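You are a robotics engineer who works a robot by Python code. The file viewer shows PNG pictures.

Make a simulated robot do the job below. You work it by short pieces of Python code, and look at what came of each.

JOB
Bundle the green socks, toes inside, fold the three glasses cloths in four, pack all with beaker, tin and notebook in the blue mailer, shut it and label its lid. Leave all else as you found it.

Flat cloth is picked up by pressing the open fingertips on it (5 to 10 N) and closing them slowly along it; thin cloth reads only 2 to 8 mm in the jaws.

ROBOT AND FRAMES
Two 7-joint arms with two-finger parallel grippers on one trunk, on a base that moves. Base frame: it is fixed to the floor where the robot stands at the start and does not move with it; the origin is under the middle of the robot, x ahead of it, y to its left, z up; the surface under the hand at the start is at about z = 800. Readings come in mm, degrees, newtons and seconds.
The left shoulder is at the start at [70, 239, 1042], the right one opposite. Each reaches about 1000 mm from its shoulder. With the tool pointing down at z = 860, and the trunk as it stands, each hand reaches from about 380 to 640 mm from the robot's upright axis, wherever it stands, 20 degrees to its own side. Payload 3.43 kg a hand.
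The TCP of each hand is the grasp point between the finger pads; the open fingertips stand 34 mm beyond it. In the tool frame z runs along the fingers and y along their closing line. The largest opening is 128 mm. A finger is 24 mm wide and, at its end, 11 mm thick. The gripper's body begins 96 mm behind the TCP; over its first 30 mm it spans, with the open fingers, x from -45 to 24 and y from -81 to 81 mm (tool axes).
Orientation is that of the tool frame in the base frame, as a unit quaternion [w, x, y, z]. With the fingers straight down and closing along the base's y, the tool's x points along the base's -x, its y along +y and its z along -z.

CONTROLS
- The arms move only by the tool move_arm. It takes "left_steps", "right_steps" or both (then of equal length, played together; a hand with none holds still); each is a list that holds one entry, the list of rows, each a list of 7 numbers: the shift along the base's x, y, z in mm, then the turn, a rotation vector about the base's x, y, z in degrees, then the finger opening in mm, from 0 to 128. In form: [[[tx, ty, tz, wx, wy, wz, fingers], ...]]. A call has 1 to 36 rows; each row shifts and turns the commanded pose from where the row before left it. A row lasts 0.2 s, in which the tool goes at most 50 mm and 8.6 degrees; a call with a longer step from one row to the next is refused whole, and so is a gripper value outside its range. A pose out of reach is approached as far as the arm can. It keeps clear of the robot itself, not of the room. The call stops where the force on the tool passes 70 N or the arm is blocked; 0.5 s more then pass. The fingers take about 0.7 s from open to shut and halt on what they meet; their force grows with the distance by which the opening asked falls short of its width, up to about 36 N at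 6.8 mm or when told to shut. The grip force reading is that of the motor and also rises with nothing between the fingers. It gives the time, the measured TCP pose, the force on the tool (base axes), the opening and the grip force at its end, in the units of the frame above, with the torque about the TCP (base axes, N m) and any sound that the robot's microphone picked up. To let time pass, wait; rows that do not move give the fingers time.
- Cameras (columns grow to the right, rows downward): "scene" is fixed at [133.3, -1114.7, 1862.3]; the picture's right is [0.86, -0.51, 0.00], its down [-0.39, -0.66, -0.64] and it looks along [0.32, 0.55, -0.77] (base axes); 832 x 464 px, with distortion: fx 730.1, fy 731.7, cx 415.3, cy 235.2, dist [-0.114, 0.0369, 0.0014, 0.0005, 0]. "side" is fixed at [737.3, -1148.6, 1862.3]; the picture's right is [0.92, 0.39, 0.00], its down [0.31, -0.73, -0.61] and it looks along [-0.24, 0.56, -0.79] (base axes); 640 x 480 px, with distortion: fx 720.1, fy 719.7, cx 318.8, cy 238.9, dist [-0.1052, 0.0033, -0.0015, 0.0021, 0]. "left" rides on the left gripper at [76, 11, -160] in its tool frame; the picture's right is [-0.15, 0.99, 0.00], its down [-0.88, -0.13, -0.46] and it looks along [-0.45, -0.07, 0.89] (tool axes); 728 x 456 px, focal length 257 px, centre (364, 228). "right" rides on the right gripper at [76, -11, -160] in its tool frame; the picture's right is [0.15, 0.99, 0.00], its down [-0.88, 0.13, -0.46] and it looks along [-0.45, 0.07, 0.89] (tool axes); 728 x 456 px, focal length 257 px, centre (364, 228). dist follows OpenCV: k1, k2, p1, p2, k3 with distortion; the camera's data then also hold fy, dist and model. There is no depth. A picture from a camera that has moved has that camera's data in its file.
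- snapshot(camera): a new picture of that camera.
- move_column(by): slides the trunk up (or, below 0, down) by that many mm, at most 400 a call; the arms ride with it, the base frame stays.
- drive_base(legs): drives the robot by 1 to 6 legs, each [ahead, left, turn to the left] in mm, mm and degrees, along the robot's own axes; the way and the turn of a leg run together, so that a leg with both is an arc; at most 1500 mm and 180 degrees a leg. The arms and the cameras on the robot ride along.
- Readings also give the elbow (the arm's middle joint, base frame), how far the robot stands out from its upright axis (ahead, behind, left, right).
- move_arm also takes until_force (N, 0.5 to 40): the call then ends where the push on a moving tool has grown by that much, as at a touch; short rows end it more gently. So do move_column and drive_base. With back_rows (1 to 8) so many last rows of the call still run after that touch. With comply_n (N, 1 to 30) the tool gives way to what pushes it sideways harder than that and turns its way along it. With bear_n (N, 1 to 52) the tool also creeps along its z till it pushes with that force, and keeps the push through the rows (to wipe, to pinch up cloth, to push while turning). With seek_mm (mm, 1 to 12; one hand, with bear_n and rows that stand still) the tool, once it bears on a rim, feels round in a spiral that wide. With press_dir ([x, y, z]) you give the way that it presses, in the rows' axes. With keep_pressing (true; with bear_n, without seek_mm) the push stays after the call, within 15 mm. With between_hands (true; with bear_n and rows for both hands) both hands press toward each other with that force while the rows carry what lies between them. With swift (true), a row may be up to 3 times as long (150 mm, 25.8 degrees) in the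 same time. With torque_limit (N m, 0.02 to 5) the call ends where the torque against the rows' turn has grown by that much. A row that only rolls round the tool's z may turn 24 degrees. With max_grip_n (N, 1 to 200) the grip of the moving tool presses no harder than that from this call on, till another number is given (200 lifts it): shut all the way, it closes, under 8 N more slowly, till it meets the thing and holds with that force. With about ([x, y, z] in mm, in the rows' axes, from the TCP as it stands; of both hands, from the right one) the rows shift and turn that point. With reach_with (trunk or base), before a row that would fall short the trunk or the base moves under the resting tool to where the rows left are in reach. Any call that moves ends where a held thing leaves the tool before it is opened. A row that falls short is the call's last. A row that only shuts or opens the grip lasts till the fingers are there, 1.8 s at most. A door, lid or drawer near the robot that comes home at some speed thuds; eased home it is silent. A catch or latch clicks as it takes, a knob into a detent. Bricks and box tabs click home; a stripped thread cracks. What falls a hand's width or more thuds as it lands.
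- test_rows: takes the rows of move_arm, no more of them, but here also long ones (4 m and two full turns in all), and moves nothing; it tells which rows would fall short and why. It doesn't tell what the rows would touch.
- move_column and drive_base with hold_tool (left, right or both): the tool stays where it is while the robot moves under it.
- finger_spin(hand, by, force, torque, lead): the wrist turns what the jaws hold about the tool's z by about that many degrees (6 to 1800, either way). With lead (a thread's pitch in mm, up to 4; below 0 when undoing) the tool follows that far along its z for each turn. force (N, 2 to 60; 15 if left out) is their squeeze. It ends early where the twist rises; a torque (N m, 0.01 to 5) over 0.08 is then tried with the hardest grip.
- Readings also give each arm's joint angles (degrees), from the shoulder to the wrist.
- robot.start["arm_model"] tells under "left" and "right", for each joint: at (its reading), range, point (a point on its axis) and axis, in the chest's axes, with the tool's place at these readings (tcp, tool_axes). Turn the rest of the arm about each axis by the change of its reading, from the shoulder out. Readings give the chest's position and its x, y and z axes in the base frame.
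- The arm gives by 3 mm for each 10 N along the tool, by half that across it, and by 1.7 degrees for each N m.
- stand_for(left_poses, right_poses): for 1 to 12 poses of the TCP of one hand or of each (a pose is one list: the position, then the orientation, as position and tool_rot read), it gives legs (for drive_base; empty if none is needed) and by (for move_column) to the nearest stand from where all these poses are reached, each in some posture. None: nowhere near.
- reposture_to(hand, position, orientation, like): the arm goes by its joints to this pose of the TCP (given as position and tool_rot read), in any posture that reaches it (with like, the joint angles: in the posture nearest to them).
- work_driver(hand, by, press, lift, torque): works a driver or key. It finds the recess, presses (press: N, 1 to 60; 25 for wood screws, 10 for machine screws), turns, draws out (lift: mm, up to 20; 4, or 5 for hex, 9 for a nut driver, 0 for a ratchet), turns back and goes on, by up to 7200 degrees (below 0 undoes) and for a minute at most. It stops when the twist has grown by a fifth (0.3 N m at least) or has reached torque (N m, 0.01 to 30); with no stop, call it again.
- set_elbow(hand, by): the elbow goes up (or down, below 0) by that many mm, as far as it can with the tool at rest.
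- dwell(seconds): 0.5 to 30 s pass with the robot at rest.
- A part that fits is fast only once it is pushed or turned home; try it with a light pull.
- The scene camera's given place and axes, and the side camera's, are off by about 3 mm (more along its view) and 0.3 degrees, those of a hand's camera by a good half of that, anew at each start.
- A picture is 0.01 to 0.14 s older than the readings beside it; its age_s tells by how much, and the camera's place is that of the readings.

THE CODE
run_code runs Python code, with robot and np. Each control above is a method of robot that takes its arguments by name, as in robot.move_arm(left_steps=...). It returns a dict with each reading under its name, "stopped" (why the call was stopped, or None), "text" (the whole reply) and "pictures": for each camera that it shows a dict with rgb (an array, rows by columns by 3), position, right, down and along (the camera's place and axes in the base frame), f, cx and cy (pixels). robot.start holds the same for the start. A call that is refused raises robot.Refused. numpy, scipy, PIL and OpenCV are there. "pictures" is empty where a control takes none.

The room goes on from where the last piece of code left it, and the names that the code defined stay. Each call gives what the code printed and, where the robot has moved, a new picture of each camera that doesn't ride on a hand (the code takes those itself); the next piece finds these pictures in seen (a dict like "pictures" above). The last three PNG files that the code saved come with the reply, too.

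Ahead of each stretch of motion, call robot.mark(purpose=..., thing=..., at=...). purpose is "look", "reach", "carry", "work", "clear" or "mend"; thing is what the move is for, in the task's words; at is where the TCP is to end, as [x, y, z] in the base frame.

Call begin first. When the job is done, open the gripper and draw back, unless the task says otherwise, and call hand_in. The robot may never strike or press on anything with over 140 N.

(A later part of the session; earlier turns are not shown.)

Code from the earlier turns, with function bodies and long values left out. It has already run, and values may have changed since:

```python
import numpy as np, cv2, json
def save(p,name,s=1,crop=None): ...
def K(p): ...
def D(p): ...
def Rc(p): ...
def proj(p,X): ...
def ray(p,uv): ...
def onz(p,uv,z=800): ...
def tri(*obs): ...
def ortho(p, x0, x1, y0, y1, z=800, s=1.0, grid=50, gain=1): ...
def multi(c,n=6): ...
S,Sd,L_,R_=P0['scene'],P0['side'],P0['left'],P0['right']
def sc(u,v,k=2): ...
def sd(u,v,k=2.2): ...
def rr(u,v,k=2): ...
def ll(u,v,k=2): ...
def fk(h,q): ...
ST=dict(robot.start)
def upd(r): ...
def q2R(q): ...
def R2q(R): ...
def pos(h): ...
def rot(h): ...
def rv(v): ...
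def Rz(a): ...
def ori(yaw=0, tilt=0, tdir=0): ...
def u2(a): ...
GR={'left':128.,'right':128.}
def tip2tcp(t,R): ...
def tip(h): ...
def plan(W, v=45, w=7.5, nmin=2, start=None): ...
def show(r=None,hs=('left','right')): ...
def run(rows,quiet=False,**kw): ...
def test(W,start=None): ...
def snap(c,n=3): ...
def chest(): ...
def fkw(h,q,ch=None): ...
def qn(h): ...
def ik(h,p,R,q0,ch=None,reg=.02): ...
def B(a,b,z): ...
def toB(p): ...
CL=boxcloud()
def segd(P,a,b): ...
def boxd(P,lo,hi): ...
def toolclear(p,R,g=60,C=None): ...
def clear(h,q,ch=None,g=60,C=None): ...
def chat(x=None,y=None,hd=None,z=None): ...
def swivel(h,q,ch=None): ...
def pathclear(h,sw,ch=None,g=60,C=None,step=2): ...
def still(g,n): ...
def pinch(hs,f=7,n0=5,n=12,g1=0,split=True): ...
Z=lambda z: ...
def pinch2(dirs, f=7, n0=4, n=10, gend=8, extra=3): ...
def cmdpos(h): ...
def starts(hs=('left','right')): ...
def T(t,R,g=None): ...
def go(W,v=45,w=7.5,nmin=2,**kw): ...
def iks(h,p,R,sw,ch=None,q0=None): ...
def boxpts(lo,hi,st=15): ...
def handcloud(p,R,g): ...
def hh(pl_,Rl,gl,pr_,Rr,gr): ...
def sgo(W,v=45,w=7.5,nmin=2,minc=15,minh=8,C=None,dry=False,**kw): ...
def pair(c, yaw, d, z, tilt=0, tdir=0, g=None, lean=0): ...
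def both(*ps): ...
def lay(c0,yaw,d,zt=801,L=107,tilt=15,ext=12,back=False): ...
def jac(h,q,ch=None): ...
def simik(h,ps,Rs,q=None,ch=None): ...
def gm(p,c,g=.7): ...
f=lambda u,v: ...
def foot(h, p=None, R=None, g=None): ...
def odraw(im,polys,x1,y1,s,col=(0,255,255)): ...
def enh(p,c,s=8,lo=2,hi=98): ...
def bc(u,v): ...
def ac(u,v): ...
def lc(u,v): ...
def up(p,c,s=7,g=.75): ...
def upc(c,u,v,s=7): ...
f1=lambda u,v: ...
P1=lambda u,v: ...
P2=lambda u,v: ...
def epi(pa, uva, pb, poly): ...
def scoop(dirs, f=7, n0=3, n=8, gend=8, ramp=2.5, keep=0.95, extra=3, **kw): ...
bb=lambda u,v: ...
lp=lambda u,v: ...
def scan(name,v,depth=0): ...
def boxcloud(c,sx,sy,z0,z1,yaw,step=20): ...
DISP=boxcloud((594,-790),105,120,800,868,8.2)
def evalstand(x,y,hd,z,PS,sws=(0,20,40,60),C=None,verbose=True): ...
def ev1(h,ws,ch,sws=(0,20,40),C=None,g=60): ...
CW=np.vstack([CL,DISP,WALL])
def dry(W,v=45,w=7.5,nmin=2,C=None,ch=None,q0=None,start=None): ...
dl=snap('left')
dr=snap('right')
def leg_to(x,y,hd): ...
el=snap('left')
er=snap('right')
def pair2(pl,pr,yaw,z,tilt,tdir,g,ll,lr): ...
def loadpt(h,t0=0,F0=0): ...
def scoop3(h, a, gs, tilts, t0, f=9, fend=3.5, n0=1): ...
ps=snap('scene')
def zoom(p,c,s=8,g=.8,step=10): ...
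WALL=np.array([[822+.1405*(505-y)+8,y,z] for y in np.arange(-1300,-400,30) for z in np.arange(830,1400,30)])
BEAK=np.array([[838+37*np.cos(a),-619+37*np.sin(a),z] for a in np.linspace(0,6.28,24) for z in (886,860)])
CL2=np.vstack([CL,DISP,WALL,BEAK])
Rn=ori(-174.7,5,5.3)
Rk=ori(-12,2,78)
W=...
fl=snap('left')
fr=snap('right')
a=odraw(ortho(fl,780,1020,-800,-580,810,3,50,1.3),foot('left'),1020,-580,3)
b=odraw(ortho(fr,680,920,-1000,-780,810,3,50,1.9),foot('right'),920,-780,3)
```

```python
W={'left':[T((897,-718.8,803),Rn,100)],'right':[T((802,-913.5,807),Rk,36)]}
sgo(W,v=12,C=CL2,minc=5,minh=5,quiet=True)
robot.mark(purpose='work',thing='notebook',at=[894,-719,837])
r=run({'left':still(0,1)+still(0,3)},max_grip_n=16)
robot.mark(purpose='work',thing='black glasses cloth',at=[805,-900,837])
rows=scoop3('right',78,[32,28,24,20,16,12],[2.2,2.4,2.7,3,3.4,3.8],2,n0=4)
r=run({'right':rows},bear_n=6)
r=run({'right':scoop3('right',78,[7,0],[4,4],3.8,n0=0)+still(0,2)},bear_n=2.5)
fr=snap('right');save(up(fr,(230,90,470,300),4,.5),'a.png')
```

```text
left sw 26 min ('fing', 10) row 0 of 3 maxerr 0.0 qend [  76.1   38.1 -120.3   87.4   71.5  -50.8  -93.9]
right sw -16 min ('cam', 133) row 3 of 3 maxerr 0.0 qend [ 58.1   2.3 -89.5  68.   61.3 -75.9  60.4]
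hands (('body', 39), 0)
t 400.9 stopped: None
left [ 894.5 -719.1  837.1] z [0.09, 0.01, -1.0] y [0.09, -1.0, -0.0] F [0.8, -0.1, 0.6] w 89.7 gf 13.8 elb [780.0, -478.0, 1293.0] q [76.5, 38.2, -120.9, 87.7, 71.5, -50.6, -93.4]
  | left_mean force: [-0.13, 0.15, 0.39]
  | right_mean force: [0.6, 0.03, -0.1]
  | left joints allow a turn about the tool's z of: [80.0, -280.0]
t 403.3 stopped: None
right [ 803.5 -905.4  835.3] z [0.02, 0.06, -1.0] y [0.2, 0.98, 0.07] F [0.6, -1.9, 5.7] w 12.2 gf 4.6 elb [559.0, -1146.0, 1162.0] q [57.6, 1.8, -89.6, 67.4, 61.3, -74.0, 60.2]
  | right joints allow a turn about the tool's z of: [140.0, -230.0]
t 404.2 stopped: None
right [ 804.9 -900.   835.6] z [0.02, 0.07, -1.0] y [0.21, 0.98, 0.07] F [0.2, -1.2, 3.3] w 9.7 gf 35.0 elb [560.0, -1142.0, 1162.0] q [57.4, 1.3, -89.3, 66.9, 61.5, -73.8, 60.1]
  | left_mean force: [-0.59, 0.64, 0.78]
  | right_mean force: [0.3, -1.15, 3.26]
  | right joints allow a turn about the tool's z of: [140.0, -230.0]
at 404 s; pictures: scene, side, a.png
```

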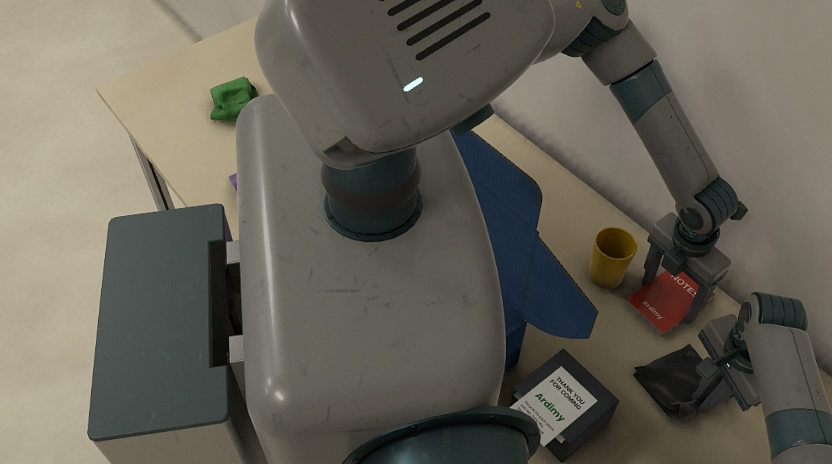

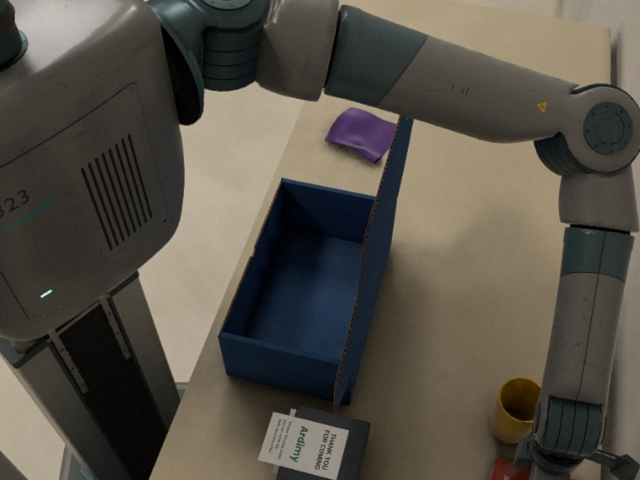

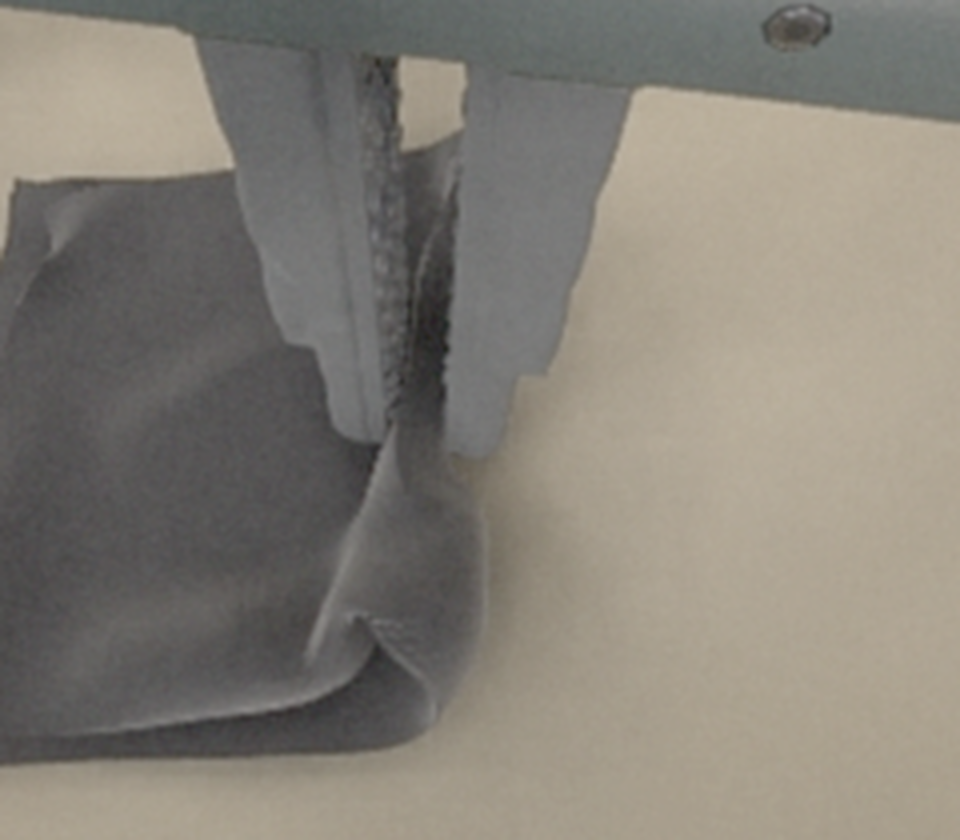

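```python
W={'left':[T((897,-720,860),Rn,0),T((880,-725,1000),Rn,0),T((840,-720,1130),Rn,0)],
   'right':[T((806,-897,825),ori(-12,3,78),0),T((809,-888,880),ori(-12,0,78),0),T((810,-885,935),ori(-12,0,78),0)]}
dry(W,C=CL2,v=42)
robot.mark(purpose='carry',thing='notebook and black glasses cloth',at=[810,-885,969])
GRs=dict(GR);
sgo(W,v=42,C=CL2,minc=5,minh=5)
fl=snap('left');fr=snap('right');ps=snap('scene')
save(up(fr,(260,90,460,280),4,.5),'a.png');save(gm(ps,(600,230,832,464),.55),'b.png',4);save(fl,'c.png',1.5)
```

```text
left N 9 min (('cam', 19), 1) sw 26->15 qend [ 109.   50. -113.  118.   91.  -77.  -88.] margin [61. 61. 26. 26. 73. 38. 79.]
right N 9 min (('cam', 123), 5) sw -17->-16 qend [ 67.   1. -86.  78.  67. -89.  68.] margin [103.  23.  58.  65.  97.  26. 104.]
left sw 26 min ('cam', 20) row 0 of 9 maxerr 0.0 qend [ 119.6   44.9 -129.3  118.    95.6  -65.8  -88.8]
right sw -17 min ('cam', 125) row 6 of 9 maxerr 0.0 qend [ 66.5   0.6 -85.   77.2  66.1 -88.9  67.6]
hands (('body', 13), 4)
t 406.6 stopped: None
left [ 838.  -719.8 1164.1] z [0.09, 0.01, -1.0] y [0.09, -1.0, 0.0] F [-0.1, -0.2, -1.4] w 89.7 gf 13.9 elb [751.0, -396.0, 1476.0] q [109.1, 50.2, -113.6, 118.7, 91.1, -76.6, -88.4]
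right [ 810.4 -883.8  969.3] z [-0.0, 0.0, -1.0] y [0.21, 0.98, -0.0] F [0.1, 0.0, -1.2] w 9.2 gf 33.5 elb [594.0, -1147.0, 1225.0] q [66.8, 0.4, -85.2, 77.7, 66.3, -89.2, 68.3]
  | left joints allow a turn about the tool's z of: [80.0, -260.0]
  | right joints allow a turn about the tool's z of: [130.0, -240.0]
at 407 s; pictures: scene, side, a.png, b.png, c.png
```

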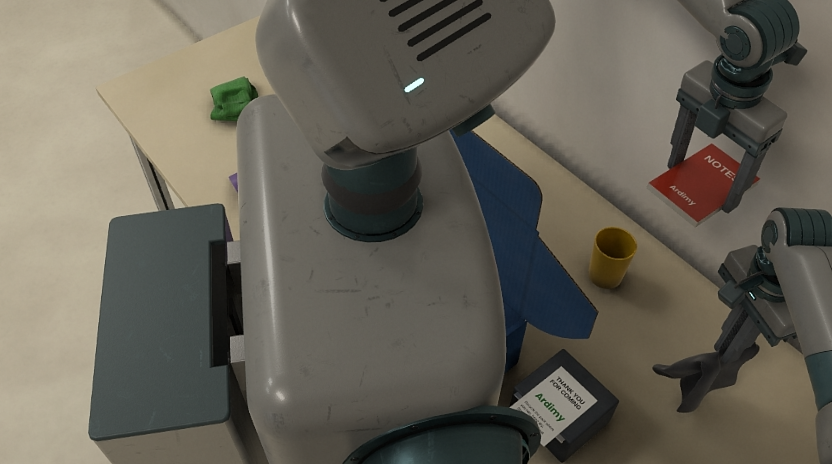

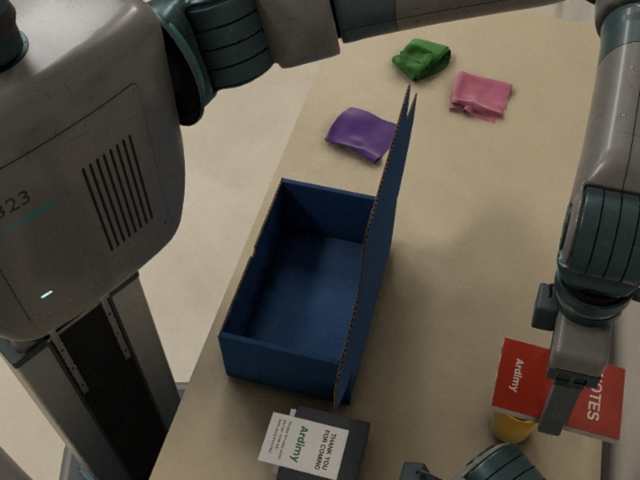

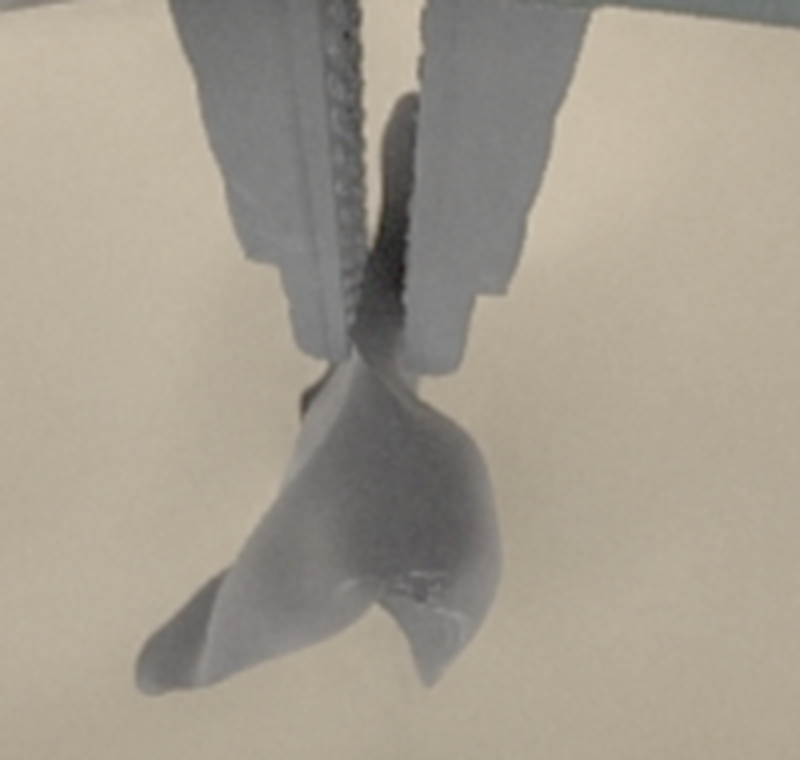

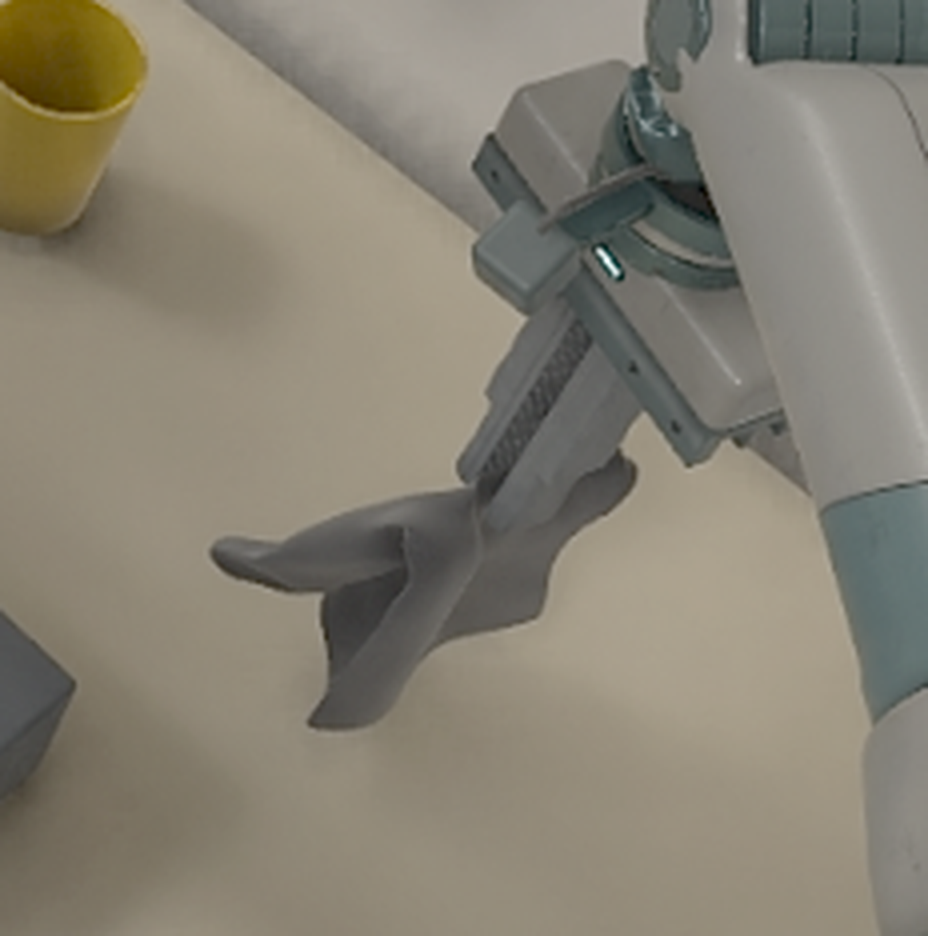

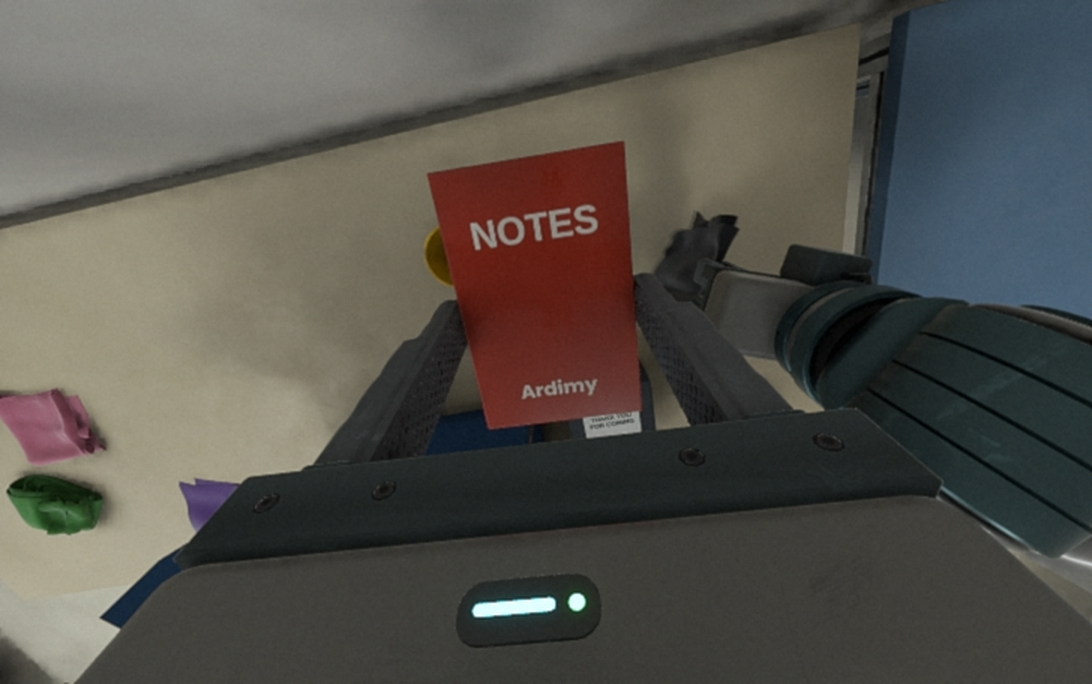

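```python
ps=snap('scene',6);fl=snap('left',6);fr=snap('right',6)
print(tip('right'))
for nm,a,b in [('M1',(423,107.5),(653.5,367.5)),('M2',(352,107.5),(677.2,410.5)),('closed',(365.5,129),(701,362))]:
    print(nm,tri((fr,a),(ps,b)))
save(zoom(fl,(425,125,515,215),10,.5),'a.png');save(zoom(ps,(640,330,775,425),9,.5),'b.png');save(zoom(fr,(320,95,440,265),6,.45),'c.png')
```

```text
[ 810.3 -883.8  935.3]
M1 (array([ 745.3, -820.4,  856.6]), [4.3, 2.6])
M2 (array([ 740.8, -890.2,  834.6]), [3.5, 2.4])
closed (array([ 750.1, -878.2,  958.1]), [4.3, 1.9])
at 407 s; pictures: a.png, b.png, c.png
```

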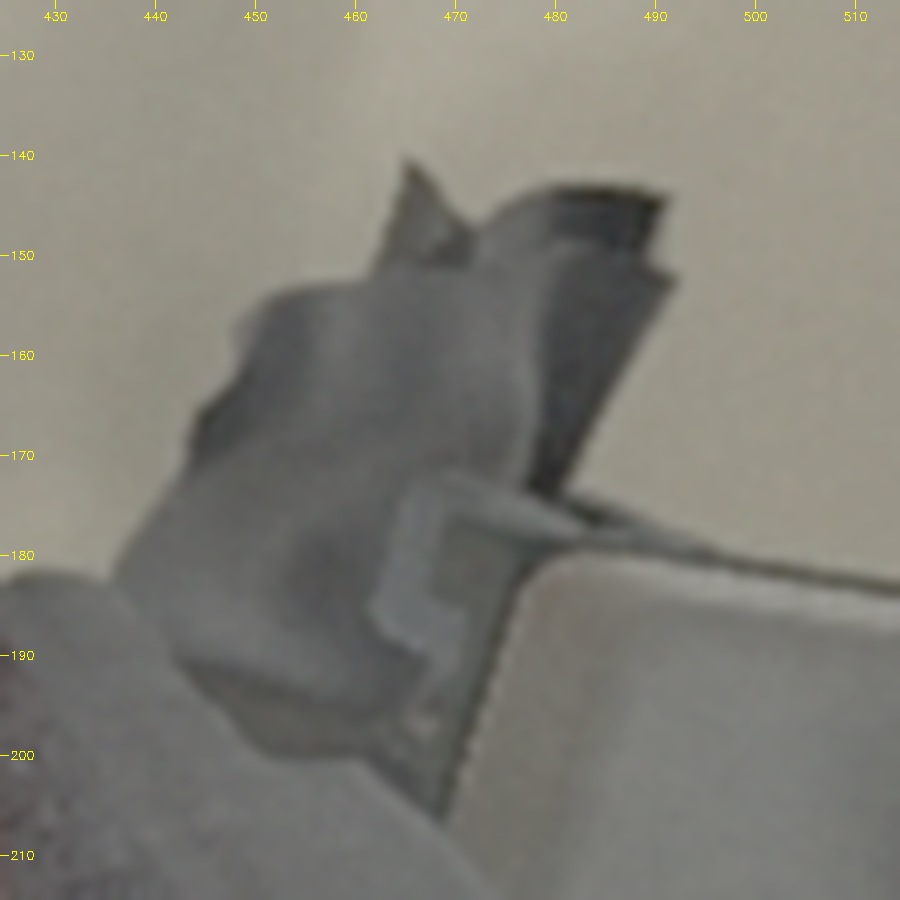

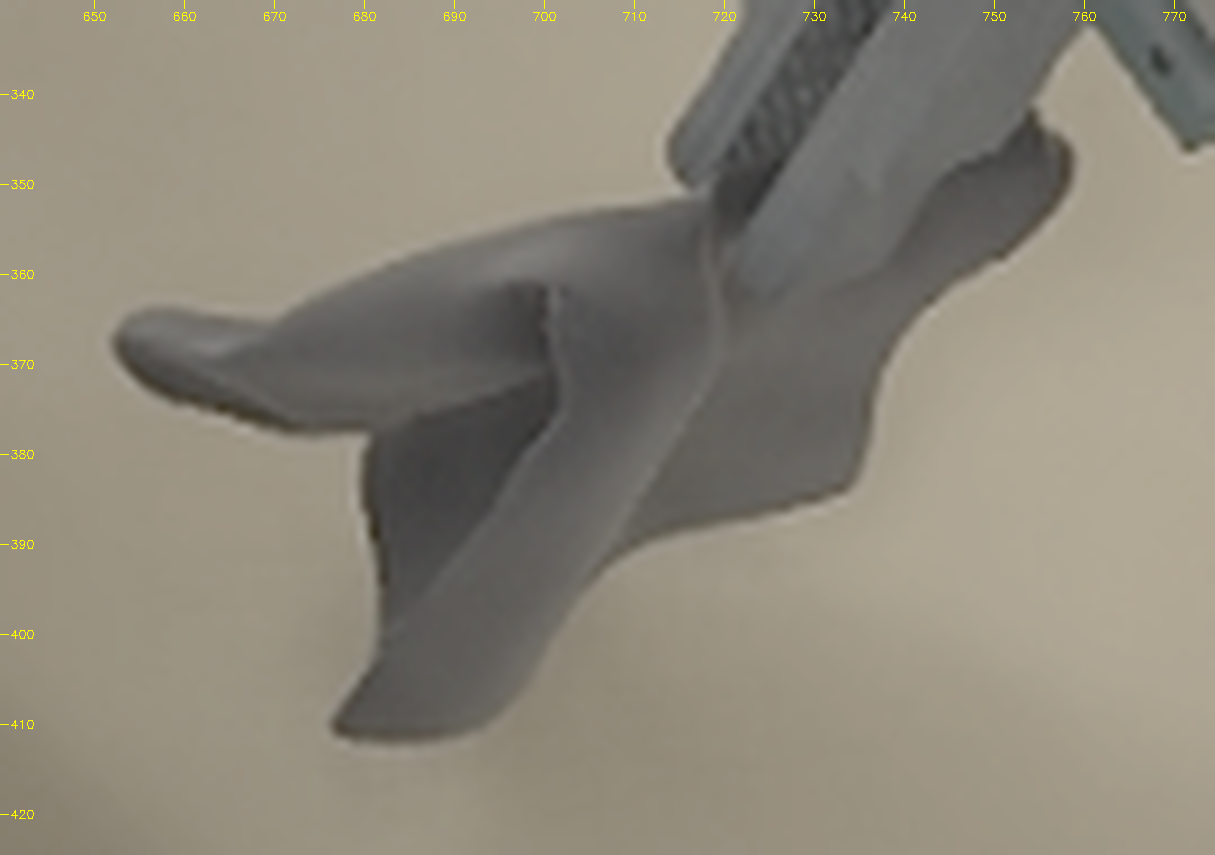

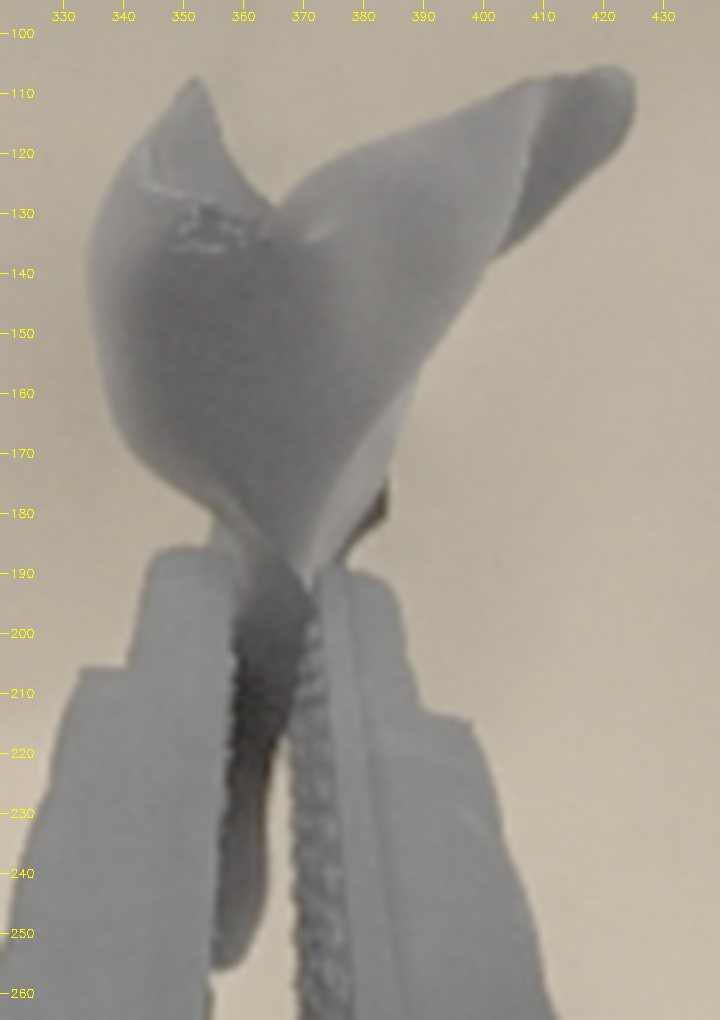

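```python
def TB(a,b,z,R,g=None): return T(B(a,b,z),R,g)
Rn2=ori(-171.8,5,8.2)
wsL={'hi':T((530,-330,1235),ori(-150,5,30)),'mid':TB(-110,-40,330,Rn2),'m2':TB(-120,-72,200,Rn2),'put':TB(-124,-72,7,Rn2)}
wsR={'hold':T((810,-885,935),ori(-12)),'wing':T((600,-800,1230),ori(0)),'over':TB(-110,-60,300,ori(8)),'st':TB(-100,120,130,ori(8)),'end':TB(-100,5,12,ori(8,15,98)),
     'bk':T((838,-619,855),ori(8)),'bkput':TB(-88,-72,70,ori(8)),'tin':T((560,-1005,803),ori(-55)),'tinput':TB(-160,-72,18,ori(8))}
for st in [(115,-680,15),(90,-680,12),(120,-720,20)]:
    print(st);ch=chat(st[0]+7,st[1],st[2],1391)
    ev1('left',wsL,ch,(15,),CW,90);ev1('right',wsR,ch,(-15,10),CW,60)
```

```text
(115, -680, 15)
left 15 hi:fi44(126,-91) mid:fi98(137,-63) m2:ca36(132,-56) put:fo-25(114,-58)
right -15 hold:ca130(89,61) wing:fi87(132,97) over:bo74(133,124) st:fo-50(98,112) end:fo-16(111,106) bk:fo76(57,48) bkput:fo6(118,106) tin:bo108(117,99) tinput:fo1(119,115)
right 10 hold:ca130(89,66) wing:fi87(132,90) over:bo74(133,126) st:fi2(98,119) end:fo-10(111,124) bk:wr96(57,52) bkput:fo-16(118,119) tin:bo108(117,115) tinput:fo7(119,131)
(90, -680, 12)
left 15 hi:fi44(124,-92) mid:fi98(135,-65) m2:ca36(130,-59) put:fo-16(112,-60)
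right -15 hold:ca130(80,57) wing:fi87(125,92) over:bo74(128,117) st:fo-29(93,106) end:fo7(106,100) bk:fo59(43,39) bkput:fo20(113,100) tin:bo108(112,99) tinput:bo21(116,109)
right 10 hold:ca130(80,61) wing:fi87(125,86) over:bo74(128,118) st:fi2(93,112) end:fo5(106,116) bk:fo88(43,42) bkput:fo-2(113,112) tin:bo108(112,114) tinput:bo21(116,124)
(120, -720, 20)
left 15 hi:fi44(121,-99) mid:fi98(137,-70) m2:ca36(132,-63) put:fo0(114,-64)
right -15 hold:ca130(94,67) wing:fi87(134,105) over:bo74(131,128) st:fo-52(94,113) end:fo-31(109,111) bk:fo90(60,53) bkput:fo0(117,111) tin:bo108(121,105) tinput:fo-15(117,120)
right 10 hold:ca130(94,73) wing:fi87(134,97) over:bo74(131,129) st:fi2(94,119) end:fo-20(109,129) bk:wr96(60,56) bkput:fo-25(117,123) tin:bo108(121,122) tinput:fo-4(117,136)
at 407 s; pictures: none, as the robot has not moved
```

```python
import time
def score(h,ws,ch,sw,C,g=60):
    q=np.array([90,20,-100,100,80,-70,0.]);m=999;out=[]
    for k,w in ws.items():
        if not out:
            best=None
            for q7 in(-80,80):
                q0=q.copy();q0[6]=q7;q2,e2=iks(h,w[0],w[1],sw,ch,q0)
                if best is None or e2<best[1]: best=(q2,e2)
            q,e=best
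        else: q,e=iks(h,w[0],w[1],sw,ch,q)
        p,R,pt=fkw(h,q,ch)
        c=min(segd(C,pt[1],pt[3])-65,segd(C,pt[3],pt[4])-65,segd(C,pt[4],pt[5])-50)
        if e>1: c=-100-e
        out.append(int(c))
    return min(out),out
t=time.time()
wl={k:wsL[k] for k in('mid','m2','put')};wr={k:wsR[k] for k in('st','end','bkput')}
for x in (-20,30,80):
  for y in (-700,-620,-540):
    for hd in (8,):
        ch=chat(x+7,y,hd,1391)
        print(x,y,hd,'L',[score('left',wl,ch,sw,CL)[0] for sw in(0,20,45)],'R',[score('right',wr,ch,sw,CL)[0] for sw in(-20,0,25)])
print(time.time()-t)
```

```text
-20 -700 8 L [74, 46, 53] R [38, 38, 34]
-20 -620 8 L [55, 36, 54] R [38, 38, 34]
-20 -540 8 L [49, 36, 61] R [38, 30, 38]
30 -700 8 L [44, 14, 26] R [26, 29, 19]
30 -620 8 L [24, 3, 30] R [12, 12, 17]
30 -540 8 L [16, 4, 38] R [9, 3, 23]
80 -700 8 L [13, -18, -2] R [-2, 6, 1]
80 -620 8 L [-11, -28, 8] R [-17, -7, 0]
80 -540 8 L [-20, -25, 12] R [-22, -15, 4]
10.987595081329346
at 407 s; pictures: none, as the robot has not moved
```

```python
W={'left':[T((815,-735,1200),ori(-180,5,0),0),T((775,-755,1240),ori(-188,5,-8),0)],'right':[T((770,-900,975),ori(-8),0),T((700,-935,1010),ori(-2),0)]}
dry(W,C=CL2,v=30)
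robot.mark(purpose='carry',thing='notebook and black glasses cloth',at=[454,-607,840])
sgo(W,v=30,C=CL2,minh=20)
lg=leg_to(-20,-700,8);print(lg)
r=upd(robot.drive_base(legs=[lg],hold_tool='right'));show(r);print(ST['robot x, y, heading'],ST['chest position'])
fl=snap('left');fr=snap('right');save(fl,'a.png',1.5);save(fr,'b.png',1.5)
```

```text
left N 7 min (('cam', 76), 0) sw 15->12 qend [ 119.   46. -106.  125.  104.  -83.  -93.] margin [51. 69. 33. 19. 60. 32. 79.]
right N 7 min (('body', 118), 7) sw -17->-15 qend [ 70.  14. -83. 109.  72. -97.  74.] margin [100.  23.  62.  35.  92.  18.  98.]
left sw 15 min ('cam', 75) row 0 of 7 maxerr 0.0 qend [ 121.5   45.4 -109.6  124.4  105.   -81.   -93.5]
right sw -17 min ('body', 119) row 7 of 7 maxerr 0.0 qend [ 68.4  14.2 -81.8 108.3  70.7 -98.6  73. ]
hands (('wrist', 43), 0)
t 409.3 stopped: None
left [ 771.7 -754.5 1273.6] z [0.09, -0.01, -1.0] y [-0.14, -0.99, 0.0] F [-0.4, 0.1, -1.5] w 89.7 gf 13.6 elb [741.0, -413.0, 1537.0] q [119.0, 46.7, -105.9, 125.0, 104.1, -83.4, -92.8]
right [ 699.7 -935.6 1044.4] z [-0.0, 0.01, -1.0] y [0.04, 1.0, 0.01] F [0.9, 0.1, -0.8] w 9.2 gf 33.7 elb [562.0, -1246.0, 1251.0] q [70.1, 14.3, -83.6, 108.6, 72.0, -96.9, 74.3]
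  | left joints allow a turn about the tool's z of: [80.0, -280.0]
  | right joints allow a turn about the tool's z of: [100.0, -250.0]
[-256.96631898626873, 64.99512832614468, 28.1]
t 415.5 stopped: None
left [ 439.8 -413.  1274. ] z [0.08, 0.03, -1.0] y [0.35, -0.94, 0.0] F [0.2, 0.5, -1.0] w 89.7 gf 14.0 elb [249.0, -126.0, 1537.0] q [119.0, 46.7, -105.9, 125.0, 104.2, -83.4, -92.7]
right [ 698.8 -933.1 1043.6] z [-0.0, 0.01, -1.0] y [0.02, 1.0, 0.01] F [0.8, 0.7, -0.6] w 9.2 gf 34.2 elb [436.0, -1154.0, 1293.0] q [71.4, 44.0, -75.7, 83.1, 76.8, -89.1, 47.3]
[-24.0, -700.5, 8.7] [-14.2, -701.5, 1390.8]
at 416 s; pictures: scene, side, a.png, b.png
```

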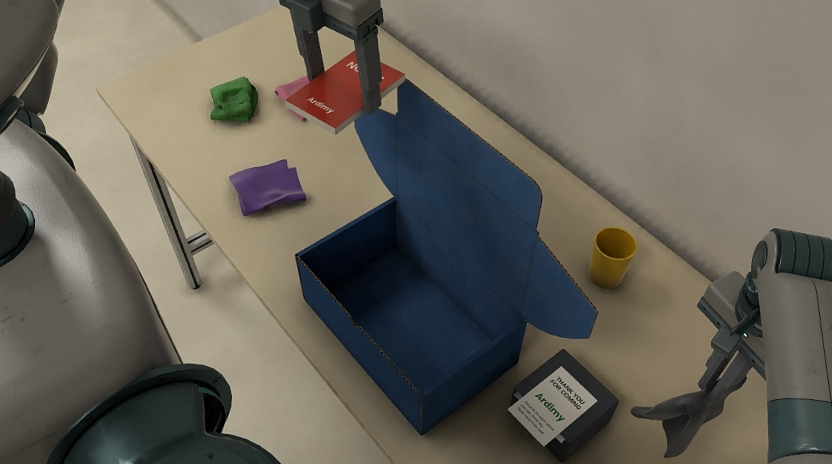

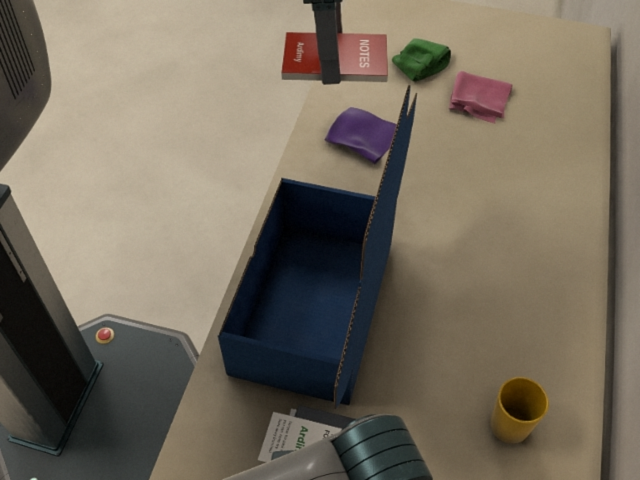

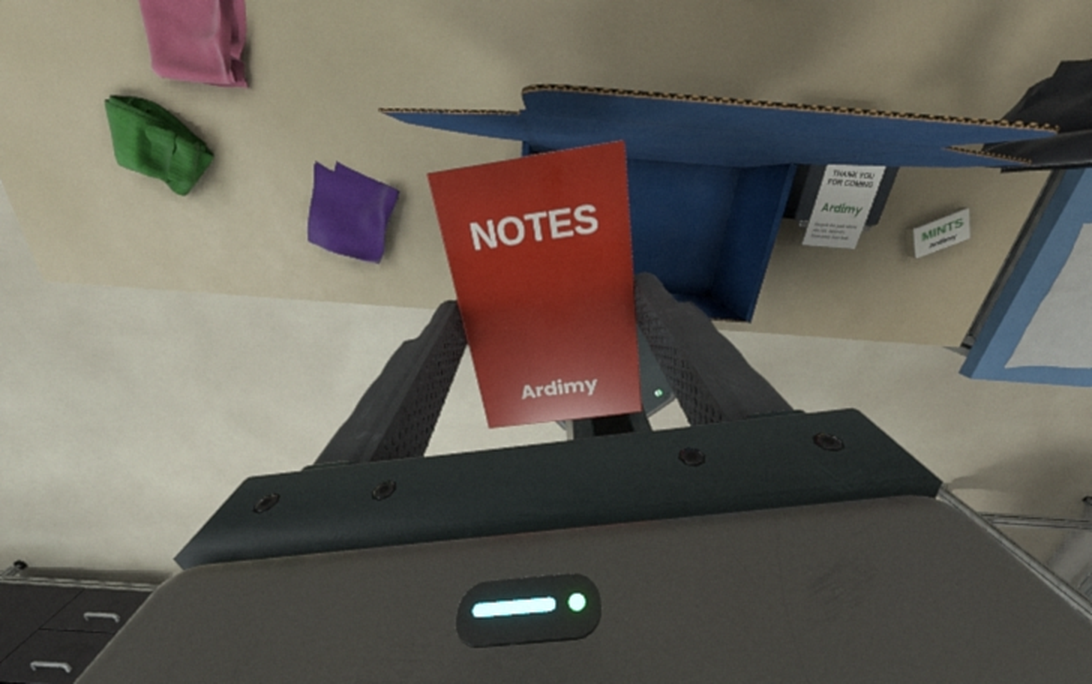

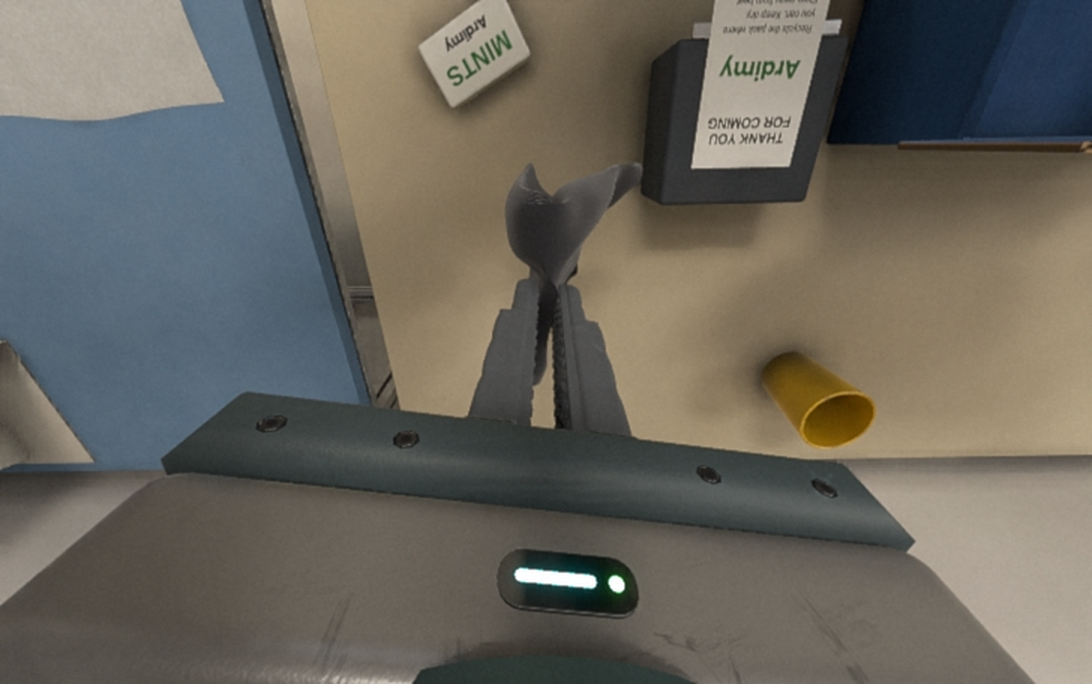

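```python
gl=fl;gr=fr
FRt,e1=tri((dr,(521.3,165.3)),(el,(125,66)),(dl,(243.5,255)),(R_,(66.8,137)));print(FRt,e1,toB(FRt))
FLt,e1=tri((dl,(183.3,99)),(R_,(452.7,140.2)));print(FLt,e1,toB(FLt))
for nm,p,uv in [('BRb',dr,(411,137)),('BLb',dl,(312.5,88.5)),('BRb',el,(269.5,58))]: print(nm,toB(onz(p,uv,800.6)))
def drawB(p,segs,s=2,g=.6,crop=None):
    im=cv2.resize(gm(p,(0,0,2000,2000),g).astype(np.uint8),None,fx=s,fy=s,interpolation=cv2.INTER_CUBIC)
    for a,b in segs:
        P=np.array([B(*(np.array(a)+(np.array(b)-np.array(a))*t)) for t in np.linspace(0,1,8)]);uv=proj(p,P)
        if (uv>-5e3).all(): cv2.polylines(im,[((uv+.5)*s*16-8).astype(np.int32)],False,(255,255,0),1,cv2.LINE_AA,4)
    return im if crop is None else im[int(crop[1]*s):int(crop[3]*s),int(crop[0]*s):int(crop[2]*s)]
def rect(a0,a1,b0,b1,z): return [((a0,b0,z),(a1,b0,z)),((a1,b0,z),(a1,b1,z)),((a1,b1,z),(a0,b1,z)),((a0,b1,z),(a0,b0,z))]
segs=rect(-208,0,-161,161,128)+rect(-208,0,-161,161,0)
save(drawB(R_,segs,3,crop=(50,100,480,320)),'a.png');save(drawB(dl,segs,4,crop=(160,0,380,310)),'b.png');save(drawB(dr,segs,4,crop=(370,60,540,310)),'c.png')
```

```text
[ 386.3 -711.4  927.3] [1.4, 2.4, 0.5, 3.5] [-206.4 -165.6  127.3]
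[ 339.4 -386.7  926.5] [1.0, 1.7] [-206.6  162.4  126.5]
BRb [  -1.1 -164.6    0.6]
BLb [  1.  160.9   0.6]
BRb [  -1.4 -164.     0.6]
at 416 s; pictures: a.png, b.png, c.png
```

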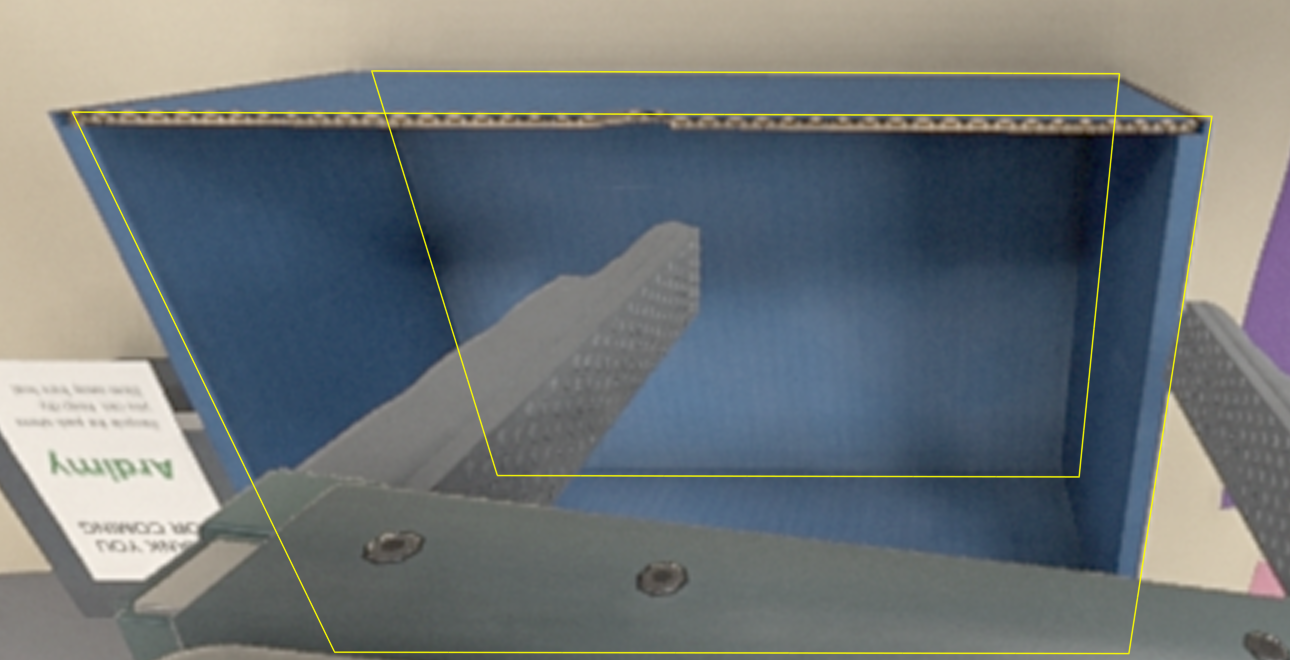

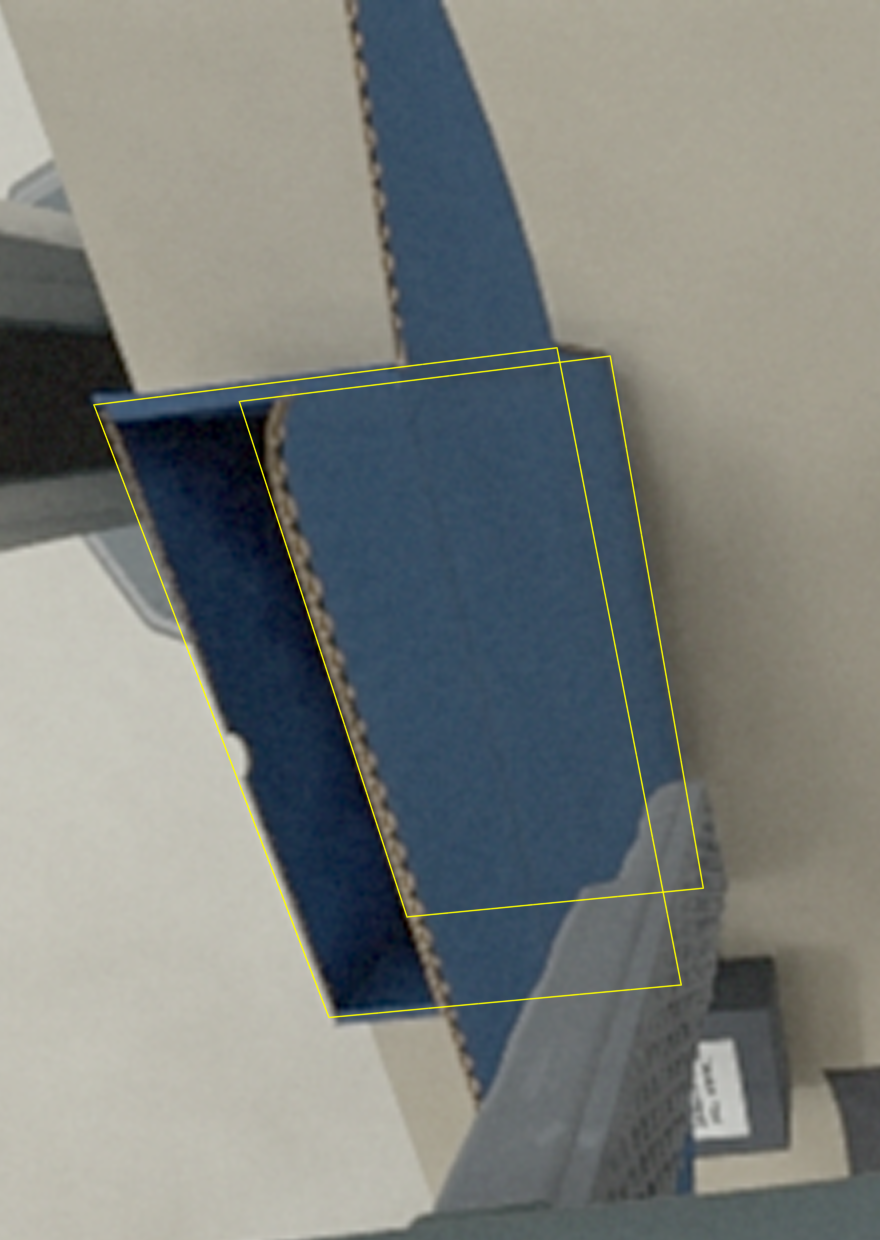

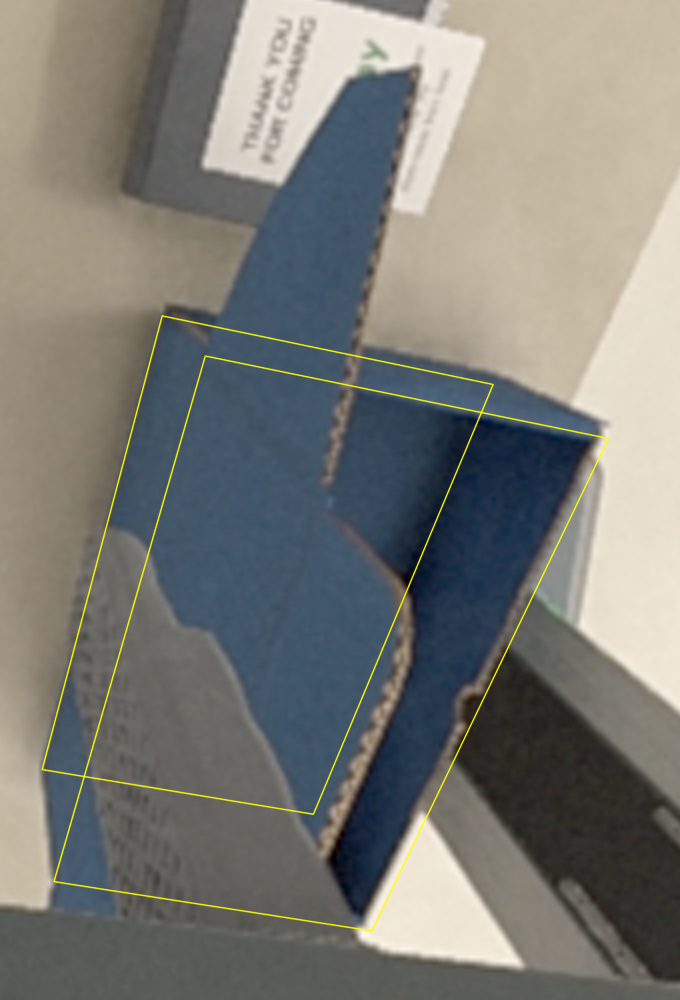

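```python
CW=np.vstack([CL,DISP,WALL,BEAK])
W={'left':[TB(-135,-10,330,ori(-167,5,13),0),TB(-126,-70,190,Rn2,0),TB(-124,-74,90,Rn2,0),TB(-124,-74,14,Rn2,0)],
   'right':[T((600,-945,1035),ori(2),0),T((510,-925,1055),ori(6),0),T((465,-895,1065),ori(8),0),T((440,-865,1070),ori(8.2),0)]}
dry(W,C=CW,v=42)
robot.mark(purpose='carry',thing='notebook',at=[452,-609,841])
sgo(W,v=42,C=CW,minc=10,minh=20)
r=run({'left':[[0,0,-4,0,0,0,0]]*3},until_force=3)
fl=snap('left');save(fl,'a.png',1.5);print(toB(tip('left')))
```

```text
left N 13 min (('body', 15), 13) sw 12->19 qend [  76.   12. -124.  102.   60.  -59.  -76.] margin [51. 35. 23. 16. 60. 32. 79.]
right N 13 min (('body', 111), 2) sw -9->-9 qend [ 71.  51. -75. 136.  81. -98.  82.] margin [99. 67. 71.  8. 83. 17. 90.]
left sw 12 min ('body', 13) row 13 of 13 maxerr 0.0 qend [  72.    14.3 -117.9  101.1   58.4  -64.4  -80.4]
right sw -9 min ('body', 110) row 2 of 13 maxerr 0.0 qend [ 70.6  51.8 -76.1 135.1  80.5 -97.2  81.5]
hands (('body', 144), 12)
t 419.5 stopped: None
left [ 451.4 -607.6  847.8] z [0.09, 0.01, -1.0] y [0.14, -0.99, 0.0] F [-0.6, 0.7, -1.3] w 89.7 gf 13.8 elb [407.0, -329.0, 1272.0] q [76.0, 12.5, -123.8, 101.9, 59.8, -59.6, -76.5]
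right [ 439.5 -863.1 1104.1] z [0.0, -0.01, -1.0] y [-0.14, 0.99, -0.01] F [0.7, -0.2, -1.1] w 9.2 gf 34.3 elb [407.0, -1196.0, 1299.0] q [70.1, 50.8, -75.2, 135.7, 80.3, -98.6, 82.9]
  | left joints allow a turn about the tool's z of: [110.0, -320.0]
  | right joints allow a turn about the tool's z of: [90.0, -250.0]
t 421.0 stopped: stopped in row 3 (left hand): the force on the tool changed by as much as was asked; the commanded pose now lies on the row's line, as far along as the tool got
left [ 451.1 -607.7  839.9] z [0.09, 0.01, -1.0] y [0.14, -0.99, -0.0] F [-0.3, -0.5, 0.4] w 89.7 gf 14.2 elb [406.0, -331.0, 1266.0] q [75.3, 12.3, -124.0, 101.0, 59.3, -59.3, -76.7]
  | left joints allow a turn about the tool's z of: [110.0, -320.0]
  | stopped in row 3 (left hand): the force on the tool changed by as much as was asked; the commanded pose now lies on the row's line, as far along as the tool got
[-124.6  -72.2    6. ]
at 421 s; pictures: scene, side, a.png
```

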